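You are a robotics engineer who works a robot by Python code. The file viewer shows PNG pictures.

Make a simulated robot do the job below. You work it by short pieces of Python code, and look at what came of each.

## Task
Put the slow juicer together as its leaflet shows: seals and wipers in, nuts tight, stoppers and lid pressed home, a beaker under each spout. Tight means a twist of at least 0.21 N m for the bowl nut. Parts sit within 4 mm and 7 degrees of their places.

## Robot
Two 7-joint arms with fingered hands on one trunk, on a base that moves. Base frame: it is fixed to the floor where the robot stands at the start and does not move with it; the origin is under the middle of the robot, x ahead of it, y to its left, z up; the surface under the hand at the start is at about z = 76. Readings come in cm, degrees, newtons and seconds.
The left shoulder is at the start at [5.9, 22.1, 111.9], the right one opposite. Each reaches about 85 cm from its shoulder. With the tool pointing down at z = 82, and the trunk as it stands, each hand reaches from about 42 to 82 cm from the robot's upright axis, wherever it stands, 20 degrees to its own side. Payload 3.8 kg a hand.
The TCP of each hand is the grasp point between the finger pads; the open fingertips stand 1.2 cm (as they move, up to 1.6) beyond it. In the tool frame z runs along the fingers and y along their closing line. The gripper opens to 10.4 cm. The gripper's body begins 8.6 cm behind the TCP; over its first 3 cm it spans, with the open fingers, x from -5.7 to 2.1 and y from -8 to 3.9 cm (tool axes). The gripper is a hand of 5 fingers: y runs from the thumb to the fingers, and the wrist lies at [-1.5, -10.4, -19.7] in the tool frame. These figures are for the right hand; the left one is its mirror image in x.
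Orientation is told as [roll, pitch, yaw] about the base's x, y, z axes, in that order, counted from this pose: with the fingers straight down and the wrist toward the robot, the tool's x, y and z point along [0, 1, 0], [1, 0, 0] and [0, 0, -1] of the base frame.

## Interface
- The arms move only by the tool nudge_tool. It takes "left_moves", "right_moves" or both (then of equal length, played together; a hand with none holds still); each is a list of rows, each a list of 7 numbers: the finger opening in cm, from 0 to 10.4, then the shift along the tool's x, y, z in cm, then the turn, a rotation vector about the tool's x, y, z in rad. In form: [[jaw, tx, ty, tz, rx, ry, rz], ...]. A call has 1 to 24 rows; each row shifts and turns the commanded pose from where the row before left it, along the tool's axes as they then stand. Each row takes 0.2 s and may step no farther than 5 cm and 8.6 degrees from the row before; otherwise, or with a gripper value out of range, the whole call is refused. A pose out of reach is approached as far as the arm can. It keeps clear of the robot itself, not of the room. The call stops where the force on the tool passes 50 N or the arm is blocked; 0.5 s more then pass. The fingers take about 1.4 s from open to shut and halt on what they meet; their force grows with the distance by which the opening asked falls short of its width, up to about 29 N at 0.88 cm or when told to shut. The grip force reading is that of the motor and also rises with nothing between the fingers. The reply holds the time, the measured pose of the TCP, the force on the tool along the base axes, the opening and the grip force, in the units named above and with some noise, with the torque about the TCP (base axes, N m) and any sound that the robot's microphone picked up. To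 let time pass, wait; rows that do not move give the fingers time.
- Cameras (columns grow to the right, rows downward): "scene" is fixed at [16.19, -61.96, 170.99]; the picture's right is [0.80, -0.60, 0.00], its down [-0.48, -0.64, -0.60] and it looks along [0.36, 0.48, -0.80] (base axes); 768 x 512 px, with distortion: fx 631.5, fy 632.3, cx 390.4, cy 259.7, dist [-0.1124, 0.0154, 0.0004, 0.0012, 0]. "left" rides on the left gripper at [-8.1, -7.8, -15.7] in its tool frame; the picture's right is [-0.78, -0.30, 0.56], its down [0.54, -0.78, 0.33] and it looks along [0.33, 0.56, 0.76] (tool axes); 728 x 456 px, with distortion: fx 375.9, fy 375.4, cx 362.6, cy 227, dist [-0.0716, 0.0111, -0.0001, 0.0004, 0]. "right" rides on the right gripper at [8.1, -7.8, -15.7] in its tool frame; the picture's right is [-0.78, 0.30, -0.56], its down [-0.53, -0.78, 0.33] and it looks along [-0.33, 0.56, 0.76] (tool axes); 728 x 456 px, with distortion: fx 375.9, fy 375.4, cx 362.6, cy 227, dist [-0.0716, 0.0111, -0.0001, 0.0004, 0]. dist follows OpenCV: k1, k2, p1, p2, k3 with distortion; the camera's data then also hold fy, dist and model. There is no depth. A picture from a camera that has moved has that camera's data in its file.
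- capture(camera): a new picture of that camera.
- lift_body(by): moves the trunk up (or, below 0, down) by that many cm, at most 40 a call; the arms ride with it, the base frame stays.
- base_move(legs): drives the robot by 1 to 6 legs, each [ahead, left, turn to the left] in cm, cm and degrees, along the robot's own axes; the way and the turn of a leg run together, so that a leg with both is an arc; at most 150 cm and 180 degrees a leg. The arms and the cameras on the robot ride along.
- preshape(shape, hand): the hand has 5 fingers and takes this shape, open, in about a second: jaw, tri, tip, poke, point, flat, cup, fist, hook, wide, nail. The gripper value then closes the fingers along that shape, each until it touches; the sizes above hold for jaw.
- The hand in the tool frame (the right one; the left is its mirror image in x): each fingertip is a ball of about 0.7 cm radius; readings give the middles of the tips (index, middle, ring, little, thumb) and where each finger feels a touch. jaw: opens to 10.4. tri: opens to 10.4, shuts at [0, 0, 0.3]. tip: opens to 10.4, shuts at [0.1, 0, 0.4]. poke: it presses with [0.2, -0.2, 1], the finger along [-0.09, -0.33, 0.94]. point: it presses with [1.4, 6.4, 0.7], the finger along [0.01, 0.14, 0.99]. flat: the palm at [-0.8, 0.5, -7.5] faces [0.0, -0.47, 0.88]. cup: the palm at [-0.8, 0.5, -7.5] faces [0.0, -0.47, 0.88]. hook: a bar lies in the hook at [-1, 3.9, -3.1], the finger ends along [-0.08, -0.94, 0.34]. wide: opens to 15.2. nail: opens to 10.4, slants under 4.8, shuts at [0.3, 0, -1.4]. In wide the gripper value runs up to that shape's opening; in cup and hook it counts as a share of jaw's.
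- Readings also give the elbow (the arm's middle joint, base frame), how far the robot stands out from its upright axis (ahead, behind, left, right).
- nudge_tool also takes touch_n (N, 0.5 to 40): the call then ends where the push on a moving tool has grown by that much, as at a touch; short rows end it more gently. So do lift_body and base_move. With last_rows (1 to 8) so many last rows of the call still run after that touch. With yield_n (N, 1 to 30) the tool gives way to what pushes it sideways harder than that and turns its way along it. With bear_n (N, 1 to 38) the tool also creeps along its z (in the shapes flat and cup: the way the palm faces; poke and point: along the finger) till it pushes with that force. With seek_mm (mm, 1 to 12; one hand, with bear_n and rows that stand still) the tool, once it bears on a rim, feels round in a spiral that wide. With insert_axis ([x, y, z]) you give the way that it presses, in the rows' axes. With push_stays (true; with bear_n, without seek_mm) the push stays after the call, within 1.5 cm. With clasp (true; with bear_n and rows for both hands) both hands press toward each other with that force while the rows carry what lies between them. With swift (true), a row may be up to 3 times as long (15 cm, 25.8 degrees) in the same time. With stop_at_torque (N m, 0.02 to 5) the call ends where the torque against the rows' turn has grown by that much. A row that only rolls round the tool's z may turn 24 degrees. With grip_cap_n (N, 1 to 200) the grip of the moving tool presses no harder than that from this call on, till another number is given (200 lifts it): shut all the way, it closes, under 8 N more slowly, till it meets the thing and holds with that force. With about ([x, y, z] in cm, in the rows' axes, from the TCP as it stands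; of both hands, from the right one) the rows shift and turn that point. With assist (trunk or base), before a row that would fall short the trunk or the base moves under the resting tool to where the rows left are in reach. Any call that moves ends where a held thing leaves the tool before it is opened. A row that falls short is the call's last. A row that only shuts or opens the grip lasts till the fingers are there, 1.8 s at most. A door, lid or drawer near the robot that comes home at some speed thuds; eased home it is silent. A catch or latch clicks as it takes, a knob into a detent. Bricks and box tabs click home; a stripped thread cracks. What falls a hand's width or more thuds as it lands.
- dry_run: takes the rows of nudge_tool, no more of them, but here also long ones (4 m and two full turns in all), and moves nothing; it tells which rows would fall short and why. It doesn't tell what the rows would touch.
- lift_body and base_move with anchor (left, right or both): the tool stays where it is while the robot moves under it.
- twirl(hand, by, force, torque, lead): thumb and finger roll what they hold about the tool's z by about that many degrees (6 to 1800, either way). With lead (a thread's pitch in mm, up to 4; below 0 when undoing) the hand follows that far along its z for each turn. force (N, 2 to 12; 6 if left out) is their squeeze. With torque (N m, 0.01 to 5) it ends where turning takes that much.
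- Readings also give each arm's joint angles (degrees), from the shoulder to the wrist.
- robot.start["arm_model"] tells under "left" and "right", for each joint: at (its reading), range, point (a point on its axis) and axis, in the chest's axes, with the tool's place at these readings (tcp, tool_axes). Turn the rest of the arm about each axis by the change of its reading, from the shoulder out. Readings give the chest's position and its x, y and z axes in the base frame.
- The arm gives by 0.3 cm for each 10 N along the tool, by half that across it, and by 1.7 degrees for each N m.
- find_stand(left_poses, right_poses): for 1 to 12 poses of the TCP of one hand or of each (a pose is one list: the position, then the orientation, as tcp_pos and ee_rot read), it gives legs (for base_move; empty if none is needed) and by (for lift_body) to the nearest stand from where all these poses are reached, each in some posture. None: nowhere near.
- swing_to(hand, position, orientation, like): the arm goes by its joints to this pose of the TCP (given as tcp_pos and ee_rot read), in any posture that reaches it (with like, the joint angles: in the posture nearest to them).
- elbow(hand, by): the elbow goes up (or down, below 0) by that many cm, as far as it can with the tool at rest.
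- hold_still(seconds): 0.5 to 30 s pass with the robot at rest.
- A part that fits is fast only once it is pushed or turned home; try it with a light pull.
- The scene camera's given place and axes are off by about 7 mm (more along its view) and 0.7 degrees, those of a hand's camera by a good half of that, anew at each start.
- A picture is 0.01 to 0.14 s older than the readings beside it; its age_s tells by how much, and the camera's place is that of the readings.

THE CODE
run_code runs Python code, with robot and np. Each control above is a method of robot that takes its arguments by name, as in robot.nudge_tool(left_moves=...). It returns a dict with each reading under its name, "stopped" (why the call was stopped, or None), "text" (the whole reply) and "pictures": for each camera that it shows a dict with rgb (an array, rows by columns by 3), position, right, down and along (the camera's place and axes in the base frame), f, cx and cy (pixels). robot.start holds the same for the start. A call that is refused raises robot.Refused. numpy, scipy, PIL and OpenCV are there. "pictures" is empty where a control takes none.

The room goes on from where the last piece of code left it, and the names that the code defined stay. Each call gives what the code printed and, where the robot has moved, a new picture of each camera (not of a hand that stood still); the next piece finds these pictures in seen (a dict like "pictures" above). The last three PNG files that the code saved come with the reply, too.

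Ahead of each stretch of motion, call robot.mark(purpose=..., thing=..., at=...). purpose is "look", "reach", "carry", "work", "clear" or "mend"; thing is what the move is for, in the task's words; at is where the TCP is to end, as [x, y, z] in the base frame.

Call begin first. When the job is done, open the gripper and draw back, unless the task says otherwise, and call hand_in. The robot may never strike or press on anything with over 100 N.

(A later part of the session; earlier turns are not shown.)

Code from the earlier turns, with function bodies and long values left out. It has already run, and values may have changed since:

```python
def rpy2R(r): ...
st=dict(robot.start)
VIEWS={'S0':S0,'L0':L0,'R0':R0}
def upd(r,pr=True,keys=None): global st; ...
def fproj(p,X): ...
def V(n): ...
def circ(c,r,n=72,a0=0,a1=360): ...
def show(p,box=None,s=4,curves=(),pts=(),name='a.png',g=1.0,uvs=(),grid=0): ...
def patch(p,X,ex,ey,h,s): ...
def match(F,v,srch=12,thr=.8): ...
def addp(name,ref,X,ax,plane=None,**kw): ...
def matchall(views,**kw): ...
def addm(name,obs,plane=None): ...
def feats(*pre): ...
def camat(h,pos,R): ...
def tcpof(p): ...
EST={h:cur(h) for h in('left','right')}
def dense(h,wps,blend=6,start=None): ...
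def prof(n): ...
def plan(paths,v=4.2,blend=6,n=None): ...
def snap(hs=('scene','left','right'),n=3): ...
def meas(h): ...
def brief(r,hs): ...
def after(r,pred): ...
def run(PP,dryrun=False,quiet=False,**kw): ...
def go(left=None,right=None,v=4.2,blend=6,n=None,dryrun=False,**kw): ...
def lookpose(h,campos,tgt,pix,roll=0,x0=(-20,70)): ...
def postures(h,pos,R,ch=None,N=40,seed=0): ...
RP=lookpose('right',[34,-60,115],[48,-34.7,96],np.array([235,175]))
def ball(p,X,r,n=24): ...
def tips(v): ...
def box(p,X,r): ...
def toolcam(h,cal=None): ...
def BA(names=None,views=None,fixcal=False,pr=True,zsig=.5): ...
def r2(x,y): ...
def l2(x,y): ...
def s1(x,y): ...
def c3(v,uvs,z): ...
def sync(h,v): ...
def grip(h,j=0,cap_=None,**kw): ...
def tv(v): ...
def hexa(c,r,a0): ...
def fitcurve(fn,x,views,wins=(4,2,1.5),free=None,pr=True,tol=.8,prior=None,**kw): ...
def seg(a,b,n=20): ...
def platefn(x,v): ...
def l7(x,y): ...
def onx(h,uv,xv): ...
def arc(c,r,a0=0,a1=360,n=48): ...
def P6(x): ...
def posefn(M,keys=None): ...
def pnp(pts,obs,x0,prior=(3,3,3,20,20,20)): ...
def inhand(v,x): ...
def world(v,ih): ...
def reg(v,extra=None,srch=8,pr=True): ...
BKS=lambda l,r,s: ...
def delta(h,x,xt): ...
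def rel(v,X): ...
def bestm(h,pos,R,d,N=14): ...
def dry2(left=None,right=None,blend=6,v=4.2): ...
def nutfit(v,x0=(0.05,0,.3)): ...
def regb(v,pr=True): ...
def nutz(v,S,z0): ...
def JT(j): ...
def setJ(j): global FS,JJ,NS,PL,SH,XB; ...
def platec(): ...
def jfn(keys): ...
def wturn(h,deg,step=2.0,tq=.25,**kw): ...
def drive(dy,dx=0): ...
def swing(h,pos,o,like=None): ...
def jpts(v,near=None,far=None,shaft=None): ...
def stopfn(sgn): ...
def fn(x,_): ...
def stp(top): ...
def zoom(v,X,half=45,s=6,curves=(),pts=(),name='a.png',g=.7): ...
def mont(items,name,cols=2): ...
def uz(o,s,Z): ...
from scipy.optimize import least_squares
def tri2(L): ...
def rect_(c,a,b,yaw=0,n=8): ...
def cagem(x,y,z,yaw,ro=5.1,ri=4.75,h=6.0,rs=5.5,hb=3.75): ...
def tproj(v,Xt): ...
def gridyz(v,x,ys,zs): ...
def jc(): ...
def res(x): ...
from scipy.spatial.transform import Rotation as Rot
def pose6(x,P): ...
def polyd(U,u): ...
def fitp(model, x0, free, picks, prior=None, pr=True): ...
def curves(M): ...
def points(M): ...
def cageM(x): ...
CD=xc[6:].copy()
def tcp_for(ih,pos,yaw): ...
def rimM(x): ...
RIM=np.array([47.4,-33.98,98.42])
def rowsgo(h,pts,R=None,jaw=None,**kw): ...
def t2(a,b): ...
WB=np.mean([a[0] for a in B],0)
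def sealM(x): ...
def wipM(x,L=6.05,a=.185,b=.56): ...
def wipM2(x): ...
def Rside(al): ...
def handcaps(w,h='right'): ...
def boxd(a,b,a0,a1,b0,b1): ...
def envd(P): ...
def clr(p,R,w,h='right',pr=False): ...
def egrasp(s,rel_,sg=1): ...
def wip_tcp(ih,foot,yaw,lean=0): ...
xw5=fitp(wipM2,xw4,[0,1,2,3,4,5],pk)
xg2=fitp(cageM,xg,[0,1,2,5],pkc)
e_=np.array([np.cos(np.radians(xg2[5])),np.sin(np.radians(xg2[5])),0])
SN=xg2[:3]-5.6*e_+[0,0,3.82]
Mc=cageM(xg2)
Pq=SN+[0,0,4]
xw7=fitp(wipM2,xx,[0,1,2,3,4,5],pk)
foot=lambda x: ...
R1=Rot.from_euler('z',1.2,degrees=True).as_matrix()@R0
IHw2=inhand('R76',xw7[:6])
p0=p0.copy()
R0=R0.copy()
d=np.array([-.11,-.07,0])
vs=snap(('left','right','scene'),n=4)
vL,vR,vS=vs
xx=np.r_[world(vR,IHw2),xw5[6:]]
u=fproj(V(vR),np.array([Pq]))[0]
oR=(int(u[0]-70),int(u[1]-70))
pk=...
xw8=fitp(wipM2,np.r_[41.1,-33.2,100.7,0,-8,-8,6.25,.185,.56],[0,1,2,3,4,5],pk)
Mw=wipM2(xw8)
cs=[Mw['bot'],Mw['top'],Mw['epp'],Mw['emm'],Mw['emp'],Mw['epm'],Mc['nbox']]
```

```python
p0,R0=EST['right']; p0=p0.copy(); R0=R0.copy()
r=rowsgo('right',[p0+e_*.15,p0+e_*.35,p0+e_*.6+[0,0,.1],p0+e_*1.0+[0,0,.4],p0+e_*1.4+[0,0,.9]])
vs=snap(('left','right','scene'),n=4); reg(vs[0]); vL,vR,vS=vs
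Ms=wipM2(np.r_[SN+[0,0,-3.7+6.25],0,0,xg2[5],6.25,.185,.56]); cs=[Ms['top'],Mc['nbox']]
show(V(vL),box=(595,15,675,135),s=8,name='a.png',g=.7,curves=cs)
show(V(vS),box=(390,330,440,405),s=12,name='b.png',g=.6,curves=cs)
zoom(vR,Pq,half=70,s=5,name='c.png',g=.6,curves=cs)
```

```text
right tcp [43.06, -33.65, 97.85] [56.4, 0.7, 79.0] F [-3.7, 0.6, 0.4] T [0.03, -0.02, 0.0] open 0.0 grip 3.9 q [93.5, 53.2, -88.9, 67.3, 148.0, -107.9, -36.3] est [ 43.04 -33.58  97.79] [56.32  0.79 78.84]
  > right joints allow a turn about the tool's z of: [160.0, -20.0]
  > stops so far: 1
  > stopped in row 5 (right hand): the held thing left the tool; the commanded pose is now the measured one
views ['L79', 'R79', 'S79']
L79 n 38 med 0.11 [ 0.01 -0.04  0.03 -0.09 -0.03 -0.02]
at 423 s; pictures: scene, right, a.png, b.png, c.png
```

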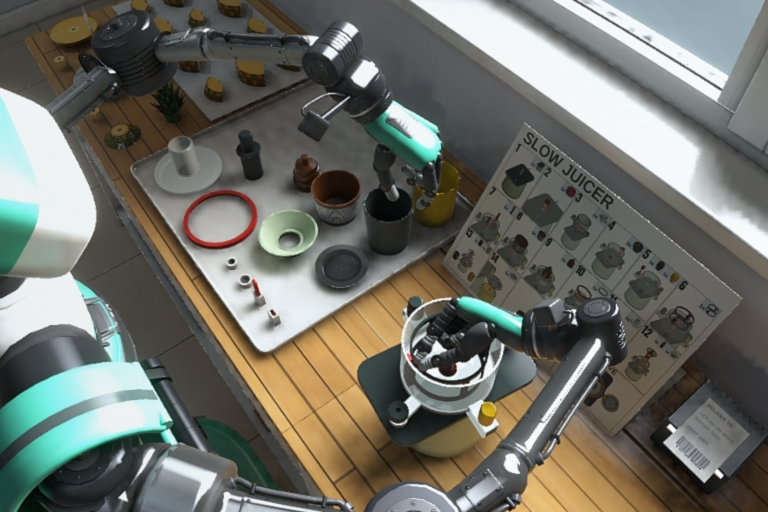

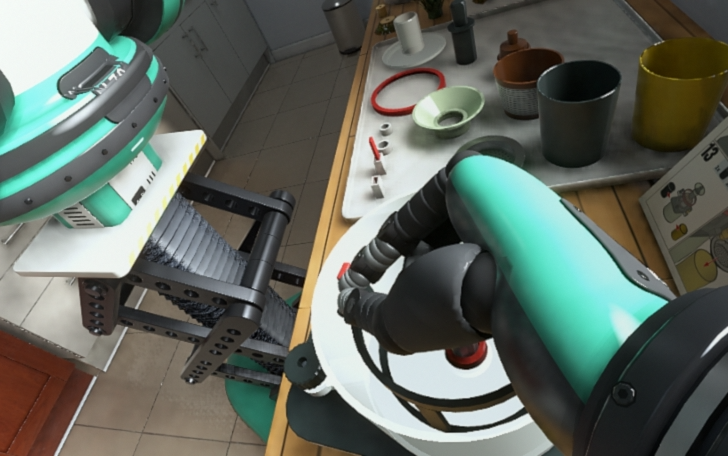

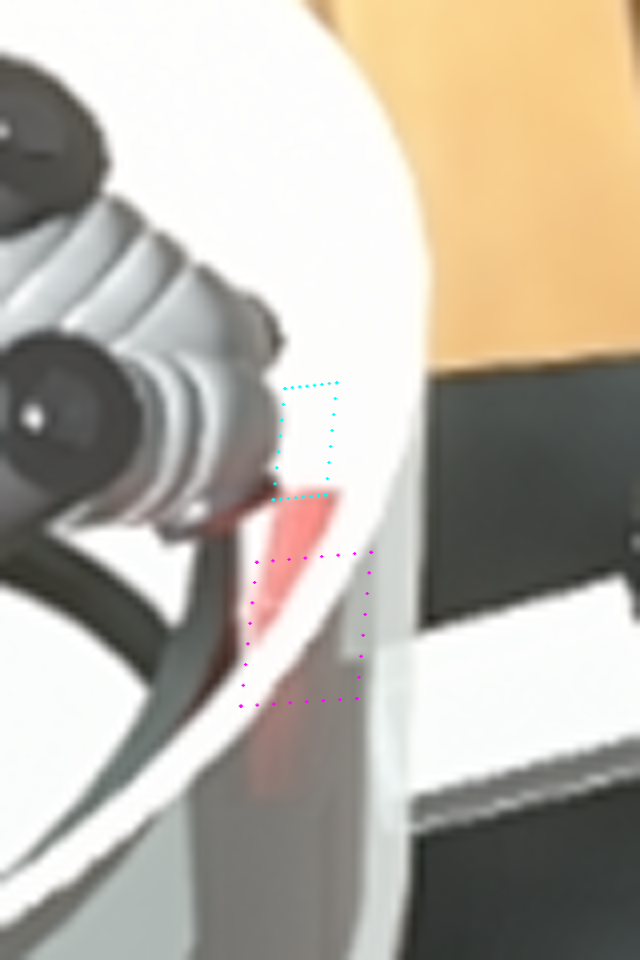

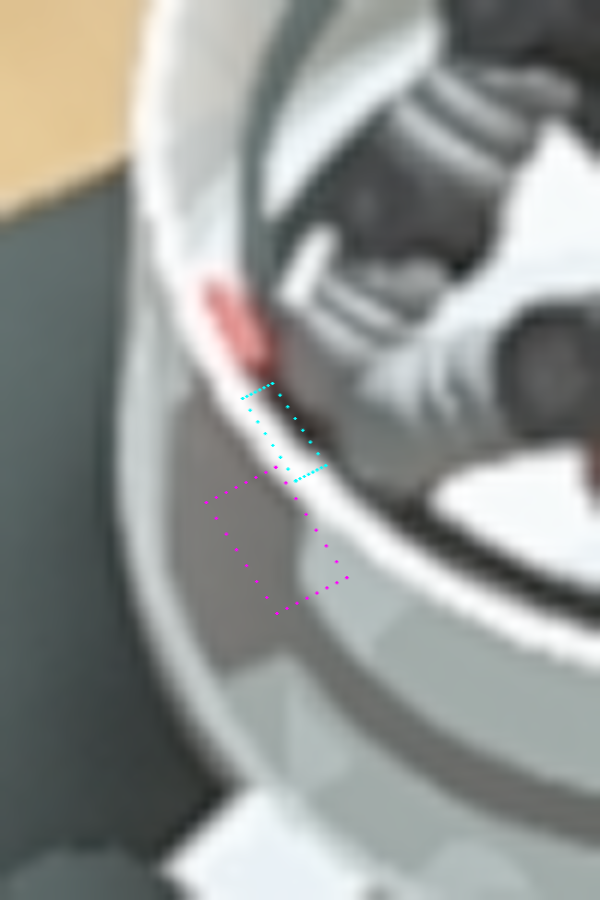

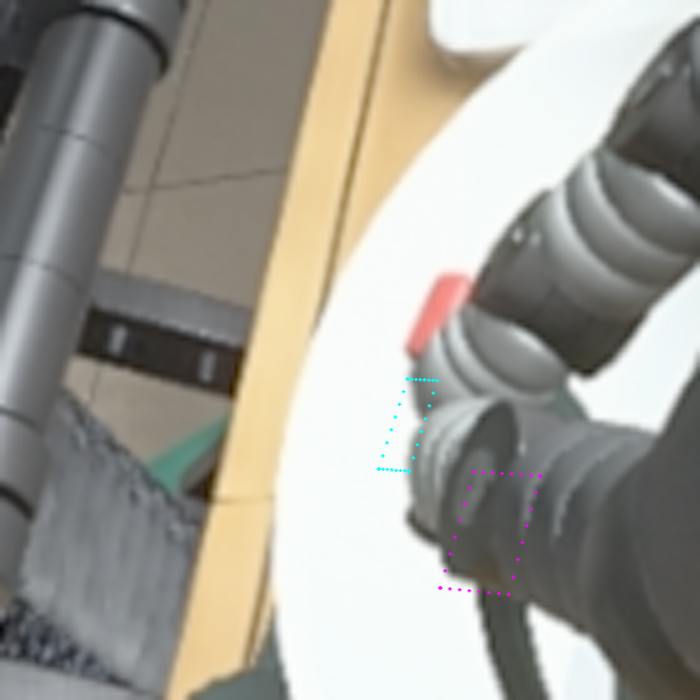

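```python
robot.mark(purpose='clear',thing='wiper',at=[47.7,-52,104])
p0,R0=EST['right']; p0=p0.copy(); R0=R0.copy()
W=[(p0-e_*.3+[0,0,.8],R0,0),(p0+[0,0,5.5],R0,1.5),([45,-43,107],[28,-10,70],3),(RP[0],RP[1],3)]
dry2(right=W,blend=1)
go(right=W,blend=1)
vs=snap(('left','right','scene'),n=4); reg(vs[0]); reg(vs[1]); vL,vR,vS=vs
cs=[Mc['to'],Mc['nbox'],Mc['fbox'],circ(RIM,6.58,n=150)]
show(V(vL),box=(440,0,728,230),s=3.6,name='a.png',g=.7,curves=cs)
oS=zoom(vS,RIM-[0,0,4],half=80,s=6,name='b.png',g=.7,curves=cs); print(oS)
show(V(vR),box=(20,80,330,330),s=3.3,curves=cs,name='c.png',g=.7)
```

```text
12 ['every row is in reach']
right tcp [47.85, -52.0, 104.17] [0.4, -24.8, 60.6] F [0.4, -0.1, -0.6] T [0.02, 0.01, 0.01] open 2.9 grip 0.0 q [93.2, 89.1, -75.4, 79.3, 146.9, -77.5, -73.0] est [ 47.78 -51.99 104.06] [  0.13 -24.84  60.81]
  > right joints allow a turn about the tool's z of: [160.0, -50.0]
  > stops so far: 1
views ['L80', 'R80', 'S80']
L80 n 39 med 0.12 [ 0.02 -0.03  0.03 -0.08 -0.04 -0.02]
R80 n 24 med 0.12 [ 0.    0.01 -0.03 -0.01  0.02  0.17]
(368, 276)
at 426 s; pictures: scene, right, a.png, b.png, c.png
```

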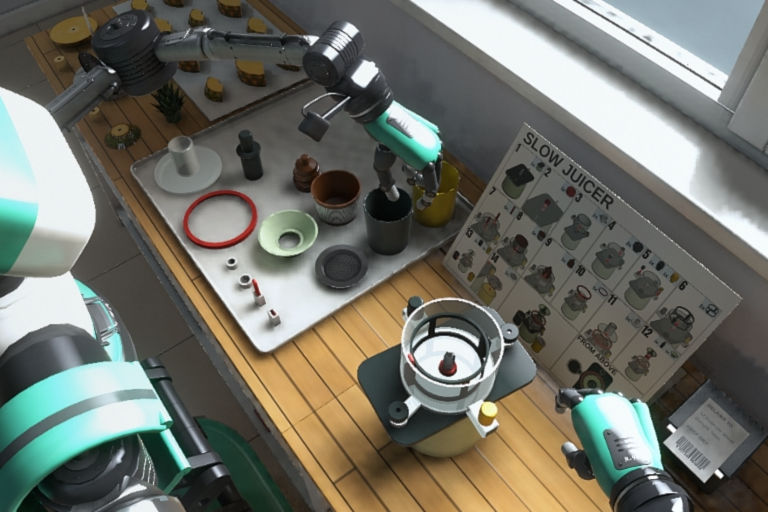

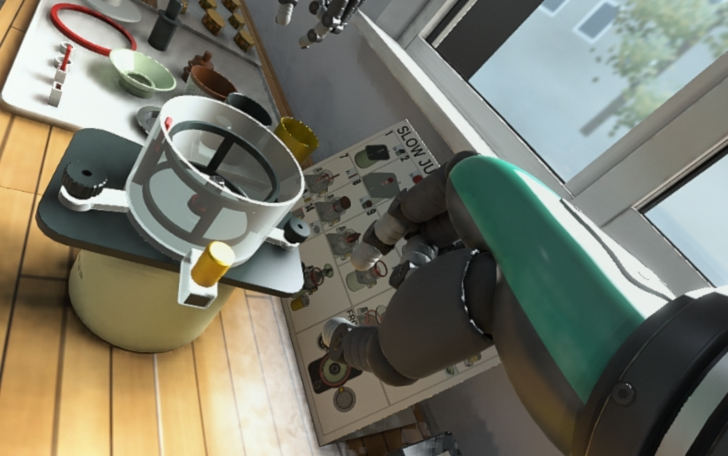

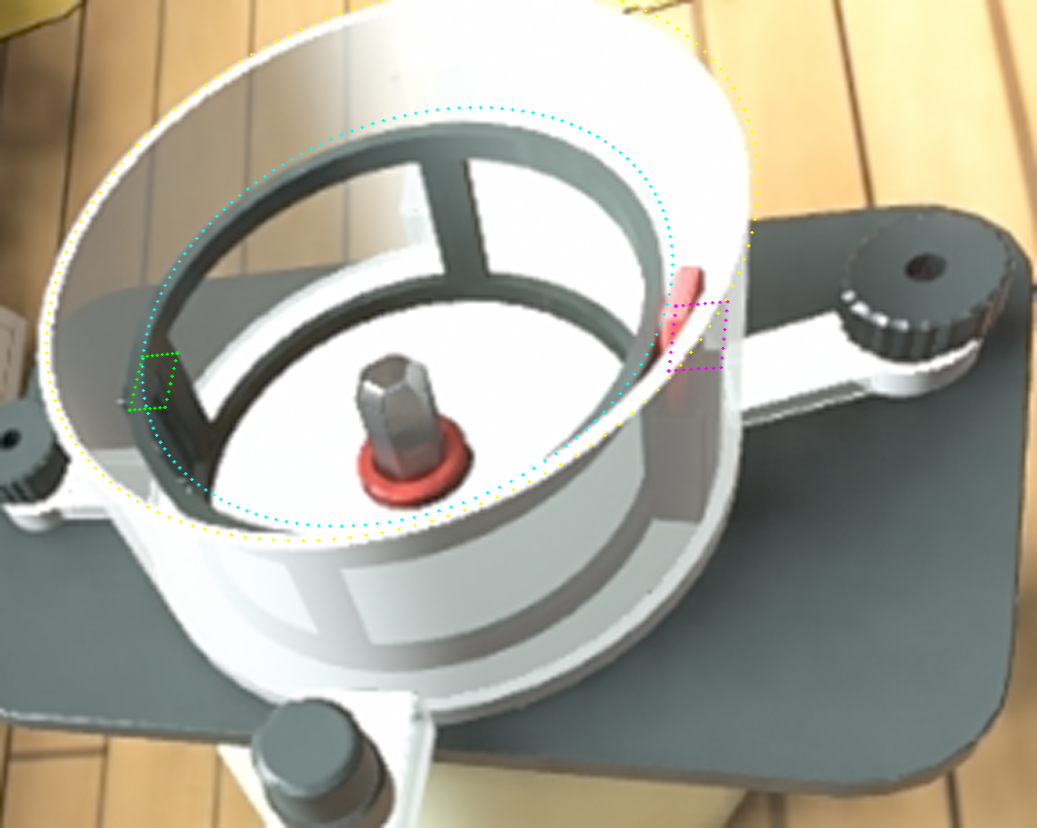

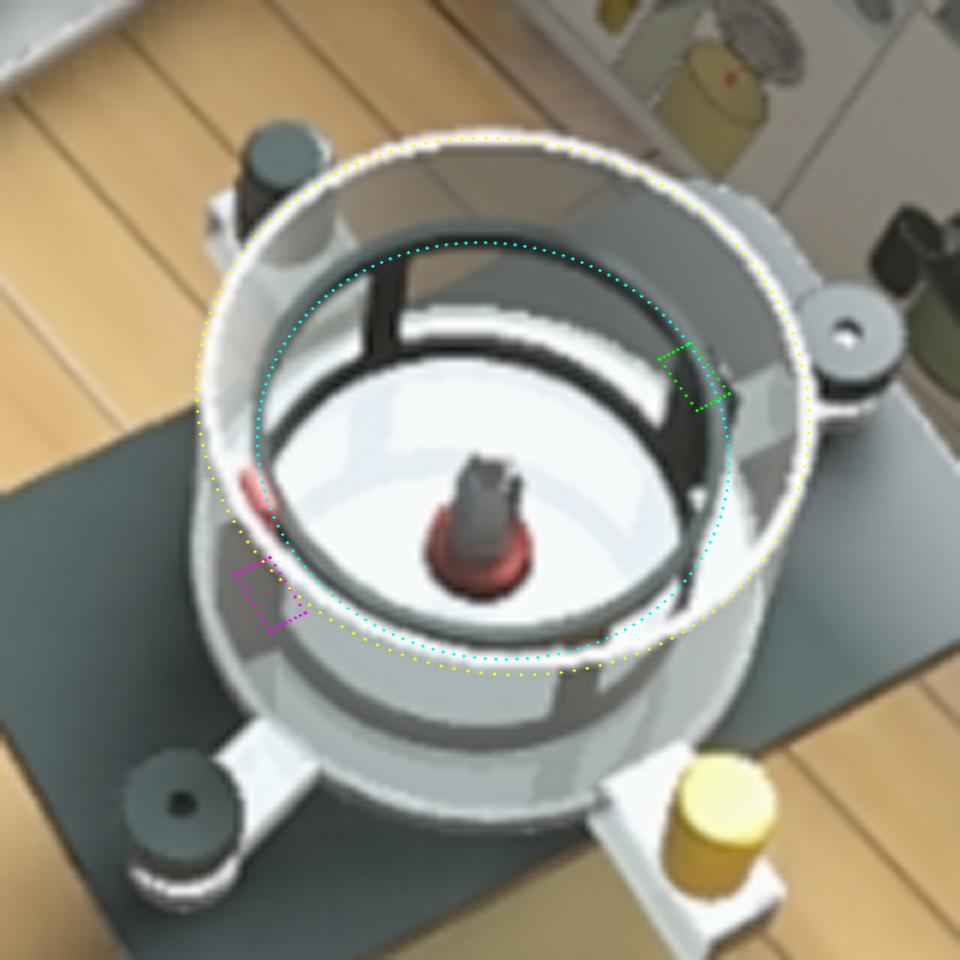

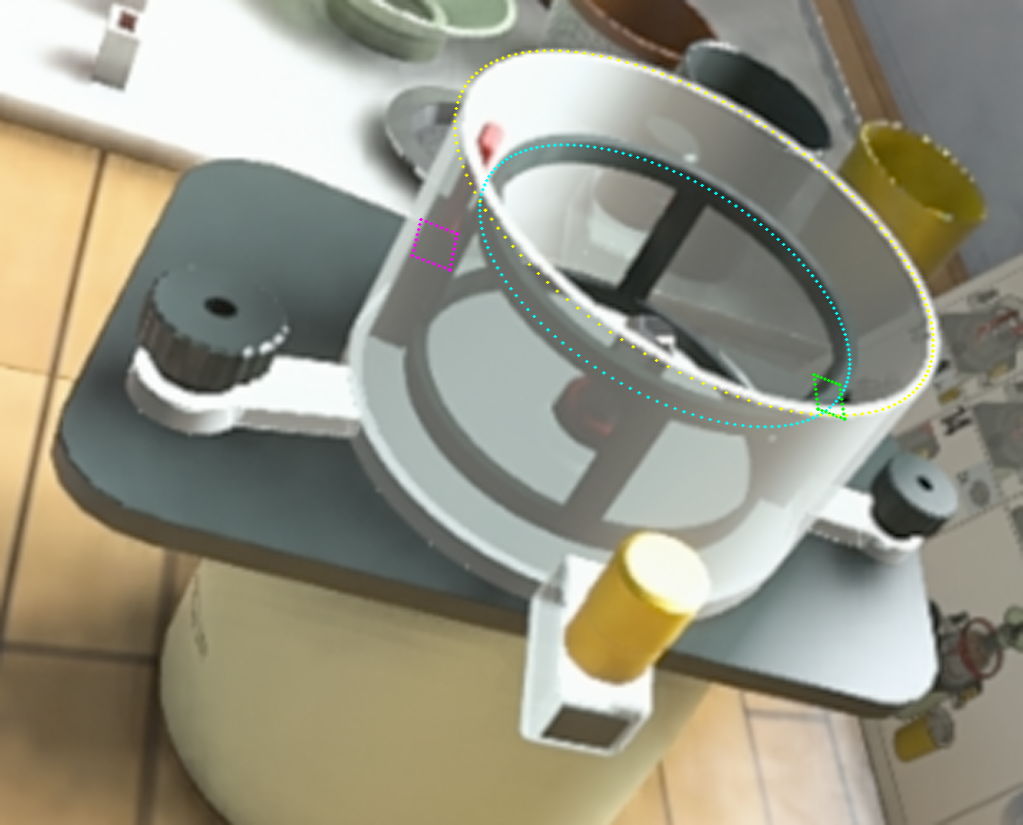

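```python
L_=(vL,(440,0),3.6); S_=(vS,oS,6); R_=(vR,(20,80),3.3)
def tri3(L):
    f=lambda X: np.concatenate([fproj(V(v[0]),np.array([X]))[0]-np.array(uz(v[1],v[2],Z)) for v,Z in L])
    r=least_squares(f,np.array([47,-34,94.])); return r.x,round(np.abs(r.fun).max(),2)
T={k:tri3(L) for k,L in dict(near=[(L_,(925,267)),(S_,(182,803)),(R_,(222,306))],far=[(L_,(10,438)),(S_,(847,330)),(R_,(925,483))],
 dark=[(L_,(306,745)),(S_,(283,152)),(R_,(671,133))],yel=[(S_,(727,795)),(R_,(667,571))],shaft=[(L_,(388,372)),(S_,(487,475))],
 wip=[(L_,(686,292)),(S_,(258,492)),(R_,(489,140))]).items()}
for k in T: print(k,T[k])
pk=[(*L_,dict(o=[(40,345),(70,230),(150,130),(280,45),(60,430),(150,515),(300,549),(450,527),(600,452),(700,362),(748,200),(715,75)])),
    (*S_,dict(o=[(490,127),(350,158),(235,265),(199,400),(225,520),(350,640),(520,670),(680,632),(795,520),(819,410),(770,270),(650,168)])),
    (*R_,dict(o=[(560,50),(490,68),(456,130),(480,205),(560,298),(700,385),(840,417),(915,395),(938,335),(890,235),(780,140),(660,75)]))]
xr=fitp(rimM,[47.6,-33.8,98.42,6.58,6.31],[0,1,2,3],pk)
pkc=[(*L_,dict(to=[(450,120),(330,145),(220,220),(150,315),(128,390),(560,135),(640,210),(665,290)],ti=[(643,290),(630,360),(590,420)],tib=[(260,215),(340,178),(400,163),(520,172),(590,222)],bi=[(260,385),(340,330),(420,305),(520,304),(590,340)],br=(703,521) if False else [(0,0)])),
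 (*S_,dict(ti=[(300,555),(400,612),(520,627),(620,600),(690,530)],bi=[(300,415),(400,365),(480,355),(580,378),(650,435)],tib=[(300,320),(420,255),(500,250),(600,285)],bo=[(300,680),(400,738),(500,750),(620,710)])),
 (*R_,dict(to=[(500,150),(560,134),(640,150),(740,200),(820,280),(850,345)],bo=[(405,360),(425,440),(490,505),(560,540)]))]
pkc[0][3].pop('br')
xg3=fitp(cageM,xg2,[0,1,2],pkc)
def postM(x):
    M={}
    for nm,a in(('L',90),('R',-90)):
        for sd,t in(('a',.5),('b',-.5)):
            for rr,r_ in(('i',4.83),('o',5.17)):
                c,s_=np.cos(np.radians(a)),np.sin(np.radians(a)); p=np.array([c*r_-s_*t,s_*r_+c*t,0])
                M[nm+sd+rr]=pose6(x,seg(p+[0,0,.7],p+[0,0,4.95],15))
    return M
Mc=cageM(np.r_[xg3[:5],-14,CD]); Pm=postM(np.r_[xg3[:5],-14]); cs=[Mc['to'],Mc['nbox'],Mc['fbox'],np.vstack(list(Pm.values()))]
show(V(vL),box=(460,20,660,190),s=5,name='a.png',g=.7,curves=cs,pts=[Mc['br'],Mc['fbr']])
zoom(vS,RIM-[0,0,4],half=60,s=8,name='b.png',g=.7,curves=cs,pts=[Mc['br'],Mc['fbr']])
show(V(vR),box=(115,85,315,265),s=5,curves=cs,name='c.png',g=.7,pts=[Mc['br'],Mc['fbr']])
```

```text
near (array([ 37.74, -35.29,  92.72]), np.float64(0.22))
far (array([ 57.47, -35.43,  92.69]), np.float64(0.14))
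dark (array([ 48.91, -24.71,  95.23]), np.float64(0.26))
yel (array([ 46.34, -42.91,  94.96]), np.float64(0.27))
shaft (array([ 47.55, -33.83,  94.47]), np.float64(0.32))
wip (array([ 42.05, -32.22,  97.34]), np.float64(0.45))
fit [ 47.53 -33.9   98.32   6.66   6.31] rms 0.93 max 2.66
fit [ 47.47 -33.62  90.8    0.     0.    -8.11   5.17   4.83   5.64   0.68   5.16   6.04   0.77   3.82] rms 1.66 max 5.67
at 426 s; pictures: a.png, b.png, c.png
```

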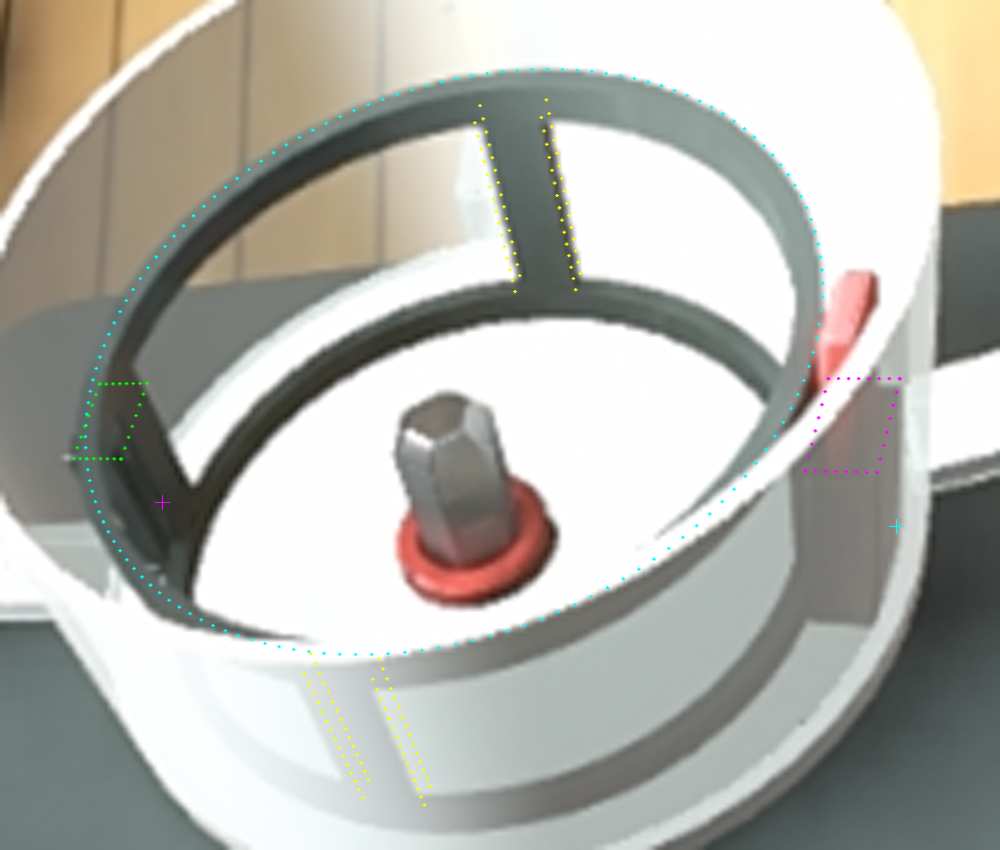

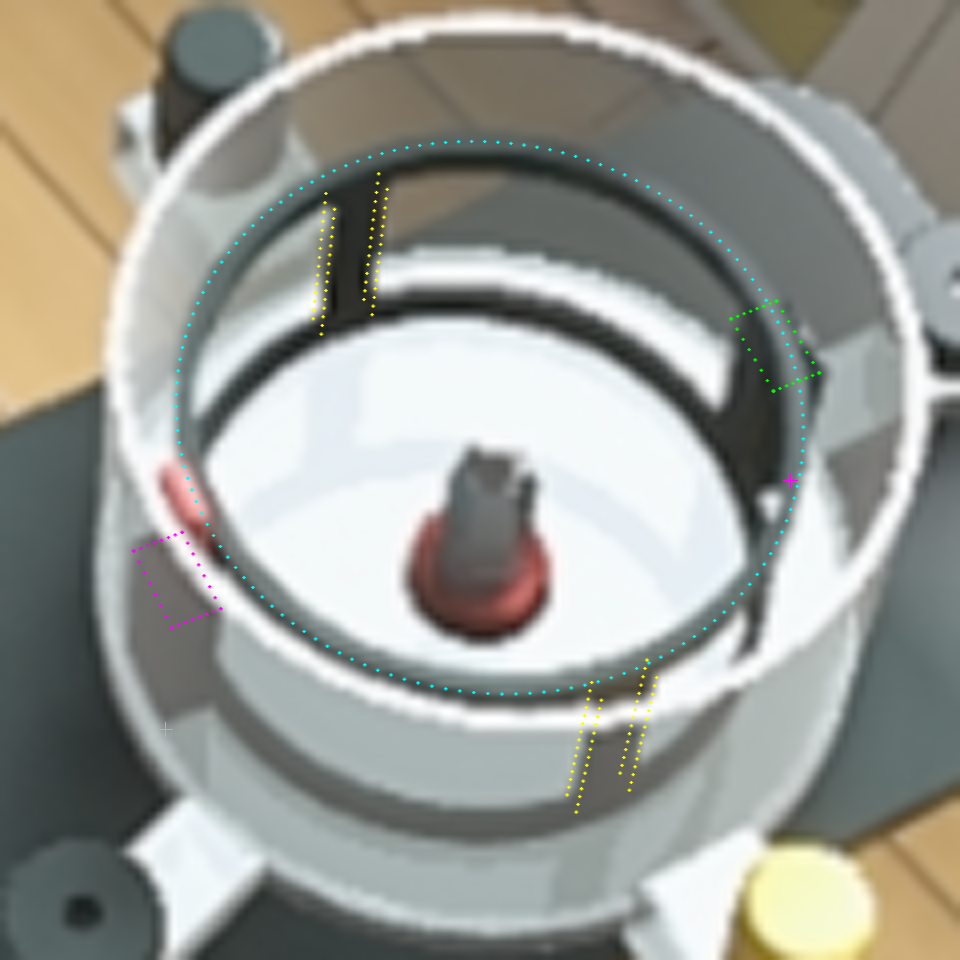

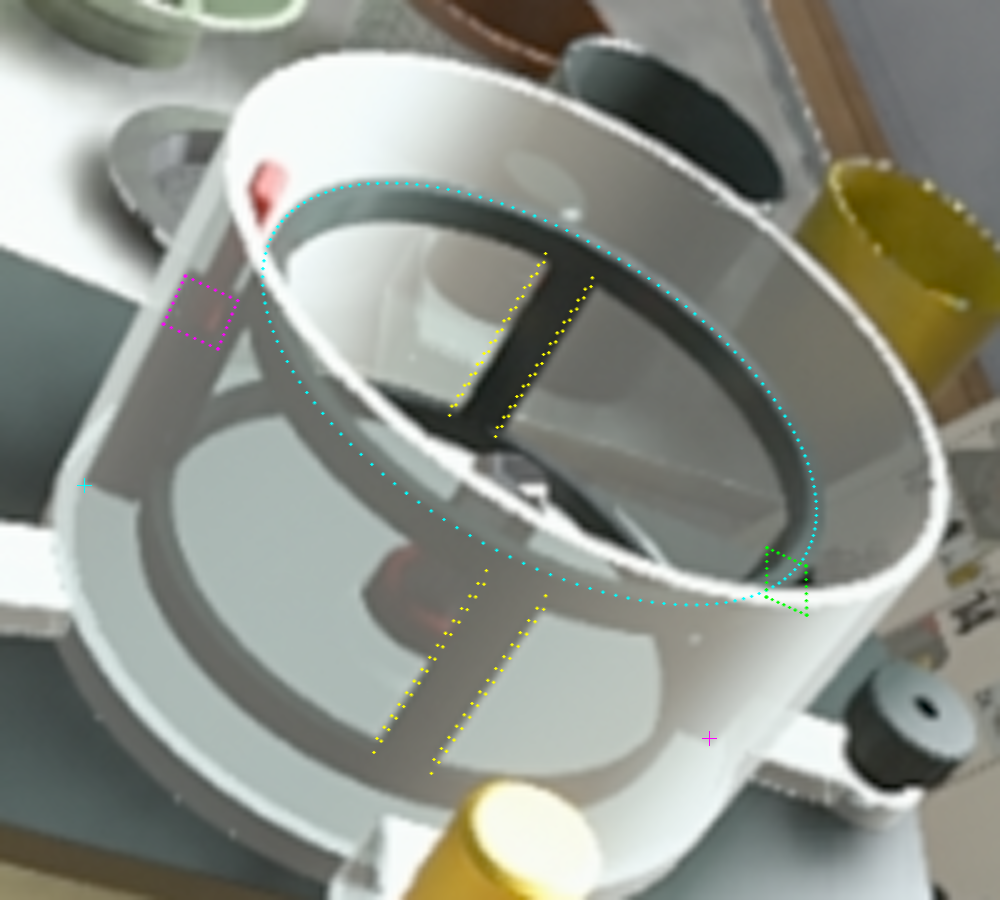

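```python
xg3[5]=-14; JC=np.array([47.55,-33.87]); JY=-8.5; RIM=np.array([47.53,-33.9,98.38])
robot.mark(purpose='reach',thing='wiper',at=[35.4,0.85,82])
r=robot.lift_body(by=7); print(r['text'][:900])
upd(r)
for h in('left','right'): EST[h]=(np.array(r[h+'_tcp_pos'],float),rpy2R(r[h+'_ee_rot']))
print(r['chest position'])
WBh=np.array([35.35,.9,82.6])
W=[([44,-3,101],-15,2.4),([37.5,.9,89],0,2.4),(WBh+[0,0,4.0],0,2.4),(WBh+[0,0,1.8],0,2.4)]
dry2(left=W+[(WBh+[0,0,-.7],0,2.4),(WBh+[0,0,3.8],0,2.4),([41,-1,92],-3),([51,-22,106],-14),([52.9,-35,106],-14),([52.9,-35,99.4],-14)],blend=2)
```

```text
t: 427.6
left_tcp_pos: [54.1, -15.95, 112.42]
left_ee_rot: [0.2, 0.2, -57.9]
left_wrist_force: [0.1, 0.5, 0.2]
left_ft_torque: [0.01, -0.01, 0.05]
left_opening: 2.51
left_finger_force: 0.2
left_shape: tip
left_fingertips: [[-0.01, 2.03, 0.41], [0.77, -0.38, -4.77], [2.49, -0.74, -5.49], [3.58, -0.83, -6.18], [0.01, -2.07, 0.25]]
left_joint angles: [84.8, 11.0, -54.3, 78.2, 70.3, -83.2, 0.7]
left_elbow: [32.24, 16.71, 116.75]
right_tcp_pos: [47.85, -51.94, 110.96]
right_ee_rot: [0.0, -24.8, 60.9]
right_wrist_force: [-0.6, 0.7, 0.4]
right_ft_torque: [-0.01, 0.04, 0.03]
right_opening: 2.9
right_finger_force: 0.0
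right_shape: tip
right_fingertips: [[-0.02, 2.24, 0.39], [-0.77, -0.24, -4.75], [-2.57, -0.74, -5.46], [-3.65, -0.83, -6.11], [-0.04, -2.28, 0.3]]
right_joint angles: [54.3, 82.5, -36.0, 75.0, 139.7, -79.8, -70.7]
right_elbow: [9.2, -59.2, 118.21]
trunk travel left (down, up): [-27.
t: 427.6
left_tcp_pos: [54.1, -15.95, 112.42]
left_ee_rot: [0.2, 0.2, -57.9]
left_wrist_force: [0.1, 0.5, 0.2]
left_ft_torque: [0.01, -0.01, 0.05]
left_opening: 2.51
left_finger_force: 0.2
left_shape: tip
left_fingertips: [[-0.01, 2.03, 0.41], [0.77, -0.38, -4.77], [2.49, -0.74, -5.49], [3.58, -0.83, -6.18], [0.01, -2.07, 0.25]]
left_joint angles: [84.8, 11.0, -54.3, 78.2, 70.3, -83.2, 0.7]
left_elbow: [32.24, 16.71, 116.75]
right_tcp_pos: [47.85, -51.94, 110.96]
right_ee_rot: [0.0, -24.8, 60.9]
right_wrist_force: [-0.6, 0.7, 0.4]
right_ft_torque: [-0.01, 0.04, 0.03]
right_opening: 2.9
right_finger_force: 0.0
right_shape: tip
right_fingertips: [[-0.02, 2.24, 0.39], [-0.77, -0.24, -4.75], [-2.57, -0.74, -5.46], [-3.65, -0.83, -6.11], [-0.04, -2.28, 0.3]]
right_joint angles: [54.3, 82.5, -36.0, 75.0, 139.7, -79.8, -70.7]
right_elbow: [9.2, -59.2, 118.21]
trunk travel left (down, up): [-27.5, 18.1]
robot x, y, heading: [-0.34, -8.54, -0.0]
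stands out: [60.6, 31.6, 33.1, 65.7]
chest position: [-0.52, -8.5, 120.38]
chest axes: [[0.9962, 0.0003, -0.087], [-0.0003, 1.0, 0.0002], [0.087, -0.0002, 0.9962]]
stops so far: 1
[-0.52, -8.5, 120.38]
27 ['left hand would fall short: row 13, 14 (row 13: joint 2 at its end (1 is at the shoulder); short by 0.6 cm and 0.0 degrees; the last pose is in reach with the trunk moved by -5.0 cm; with assist the robot looks for a place from which the rows are in reach)']
at 428 s; pictures: scene, right, left
```

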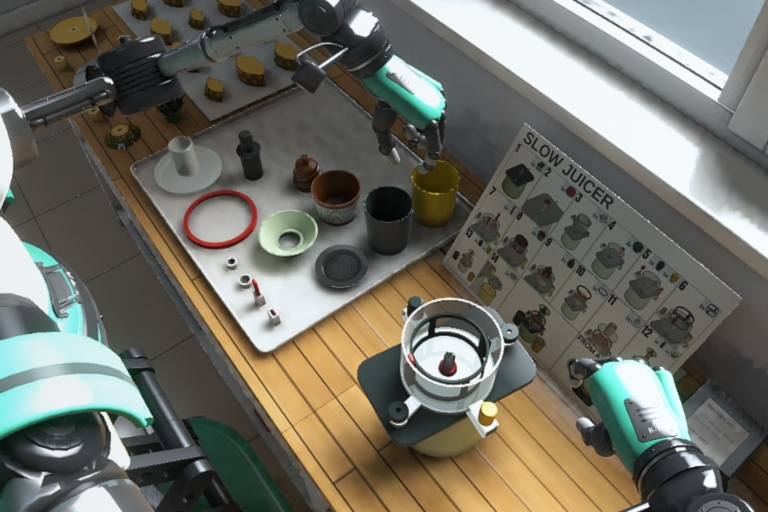

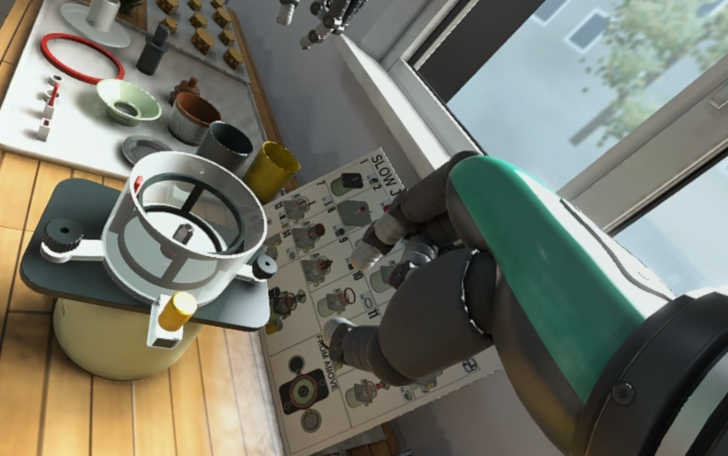

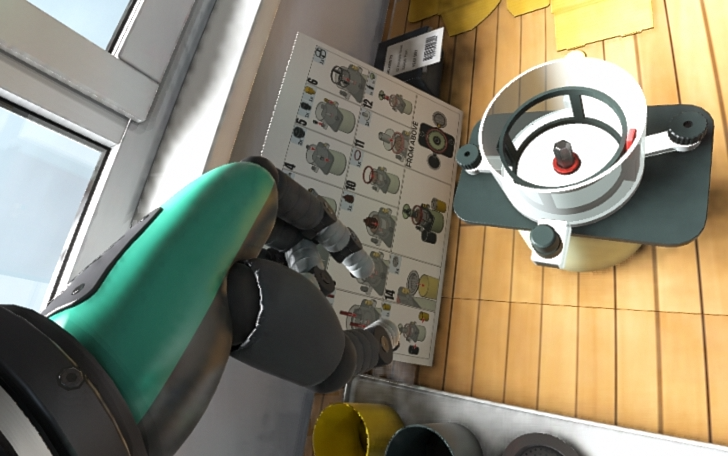

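```python
go(left=W,blend=3)
vs=snap(('scene','left')); reg(vs[1]); v=vs[1]
M=wipM(np.r_[WB,0,0,0])
print(tcpof(VIEWS[v])[0],st['left_fingertips'])
show(V(v),box=(320,230,480,380),s=6,curves=[M['top']],name='a.png',g=.9)
```

```text
left tcp [35.24, 0.62, 84.57] [-0.4, 0.0, 0.2] F [0.1, 0.3, 0.1] T [0.01, -0.05, -0.03] open 2.35 grip 0.1 q [41.3, 49.7, -73.9, 135.9, 11.7, -87.1, 79.2] est [35.31  0.79 84.43] [-0.14 -0.01  0.06]
  > left joints allow a turn about the tool's z of: [260.0, -30.0]
  > stops so far: 1
views ['S81', 'L81']
L81 n 3 med 0.57 [ 0.    0.05 -0.04 -0.02 -0.02 -0.03]
[35.18  0.56 84.42] [[-0.02, 1.84, 0.39], [0.77, -0.38, -4.77], [2.49, -0.74, -5.49], [3.58, -0.83, -6.18], [0.03, -2.0, 0.27]]
at 431 s; pictures: scene, left, a.png
```

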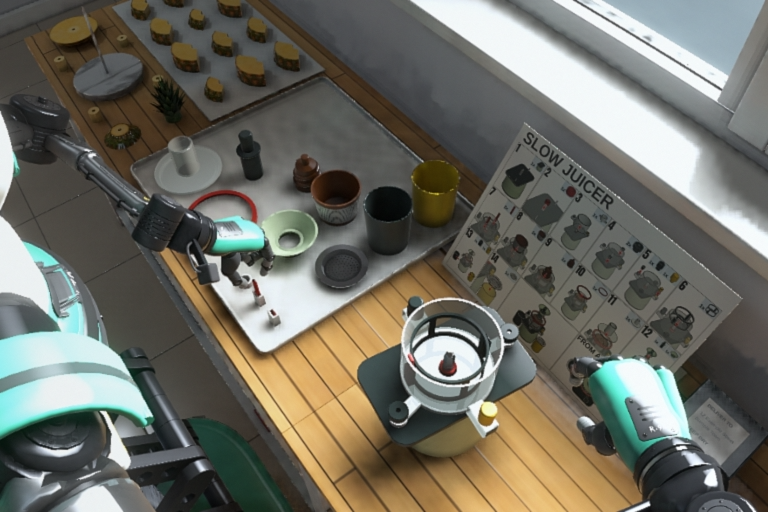

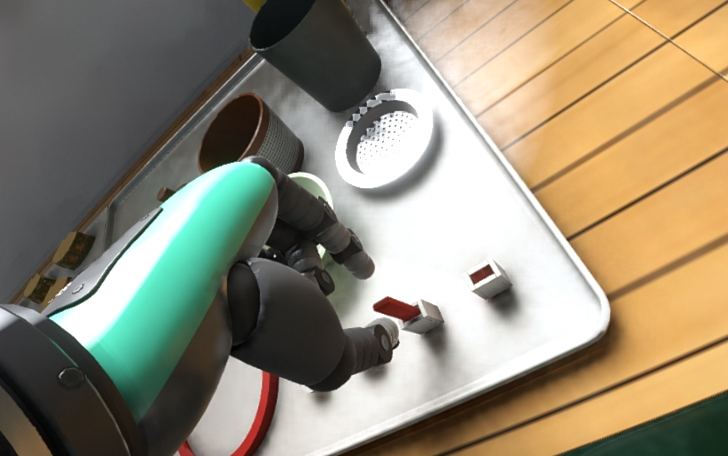

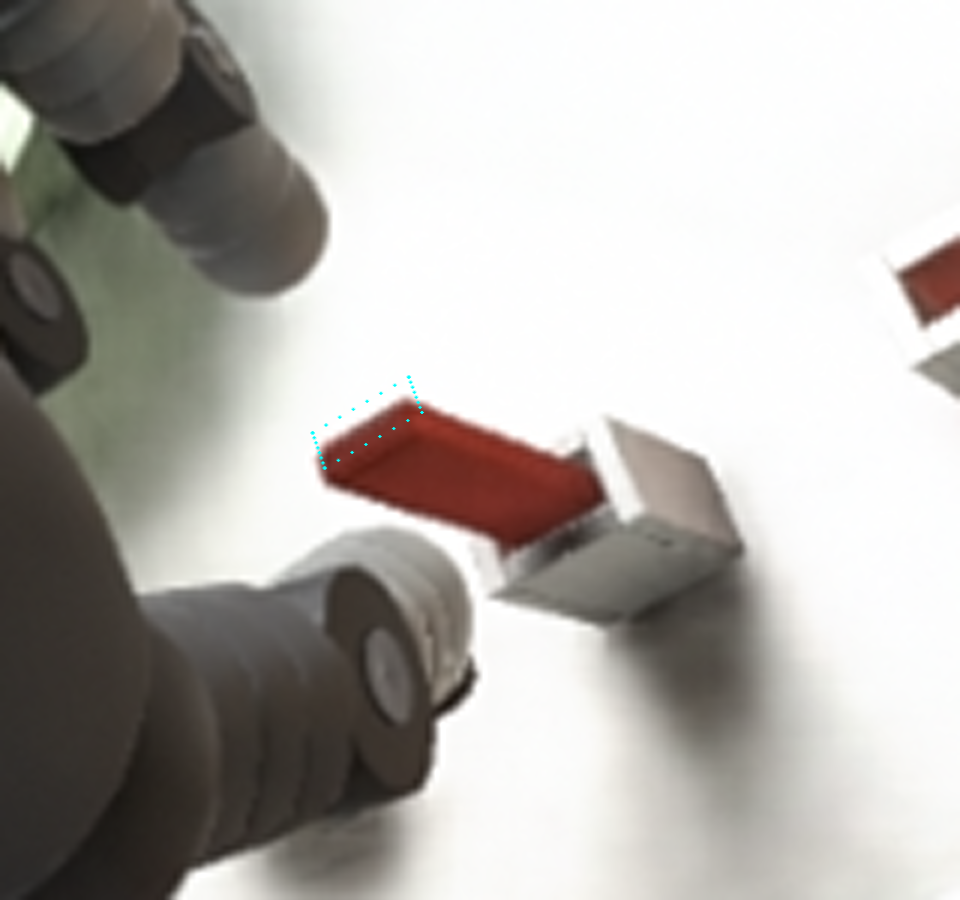

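```python
pk=[(v,(320,230),6,dict(pm=(412,397),mm=(425,433),pp=(317,451),mp=(328,485),epm=[(490,426),(560,456)],emp=[(420,515),(490,540)]))]
xb=fitp(wipM,np.r_[WB,0,0,0],[0,1,3,4,5],pk,prior={3:(0,1),4:(0,1),5:(0,2)})
X=rel(v,xb[:3]); print(X)
tgt=np.array([X[0]+0.1,X[1]+.06,X[2]-1.0+.35])
go(left=[(tgt+[0,0,1.5],0),(tgt,0)],n=4,blend=.3)
grip('left',0,4.5)
v0=snap(('left',))[0]
robot.mark(purpose='carry',thing='wiper',at=[52.9,-35,99.5])
p0=EST['left'][0].copy()
go(left=[(p0+[0,0,3.6],0)],n=6)
vs=snap(('scene','left')); v=vs[1]; print(st['left_fingertips'])
show(V(v0),box=(340,255,460,350),s=8,name='a.png',g=.8)
show(V(v),box=(340,255,460,350),s=8,name='b.png',g=.8)
oS=zoom(vs[0],p0+[0,0,1],half=25,s=14,name='c.png',g=.7); print(oS)
```

```text
fit [35.25  0.87 82.59 -0.1   0.44 -0.75] rms 0.14 max 0.22
[35.39  1.1  82.59]
left tcp [35.28, 1.14, 82.1] [-0.3, 0.1, 0.1] F [0.0, -0.2, 0.2] T [0.02, 0.01, 0.03] open 2.35 grip 0.1 q [39.2, 50.3, -75.2, 133.0, 8.8, -83.1, 79.7] est [35.44  1.15 81.97] [-0.1   0.02  0.05]
  > left joints allow a turn about the tool's z of: [260.0, -40.0]
  > stops so far: 1
left tcp [35.33, 1.13, 82.13] [-0.5, 0.0, 0.1] F [1.1, 0.3, 0.0] T [0.0, -0.01, 0.01] open 0.1 grip 5.0 q [39.2, 50.3, -75.2, 133.0, 8.7, -83.0, 79.7] est [35.42  1.14 82.  ] [-0.2   0.01  0.08]
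  > left_mean force: [0.16, -0.13, 0.22]
  > left_touch: [[-0.13, 0.01, 0.36], -, -, -, [0.02, -0.52, 0.3]]
  > right_mean force: [-0.03, 0.12, 0.08]
  > left joints allow a turn about the tool's z of: [260.0, -40.0]
  > stops so far: 1
[[-0.16, 0.54, 0.35], [0.77, -0.29, -5.26], [2.31, -0.69, -5.99], [3.7, -0.84, -6.6], [-0.04, -1.04, 0.34]]
views ['L82']
left tcp [35.4, 1.0, 85.67] [-0.1, 0.3, -0.4] F [0.3, -0.2, -1.3] T [-0.01, -0.03, 0.0] open 0.12 grip 4.6 q [42.9, 51.0, -72.8, 137.4, 14.6, -87.7, 78.1] est [35.44  1.14 85.61] [-0.01  0.1  -0.11]
  > left_touch: [[-0.05, 0.02, 0.4], -, -, -, [-0.03, -0.51, 0.34]]
  > left joints allow a turn about the tool's z of: [260.0, -30.0]
  > stops so far: 1
views ['S83', 'L83']
[[-0.16, 0.54, 0.35], [0.79, -0.4, -5.6], [2.54, -0.56, -6.29], [3.66, -0.57, -6.94], [-0.04, -1.04, 0.34]]
(228, 253)
at 435 s; pictures: scene, left, a.png, b.png, c.png
```

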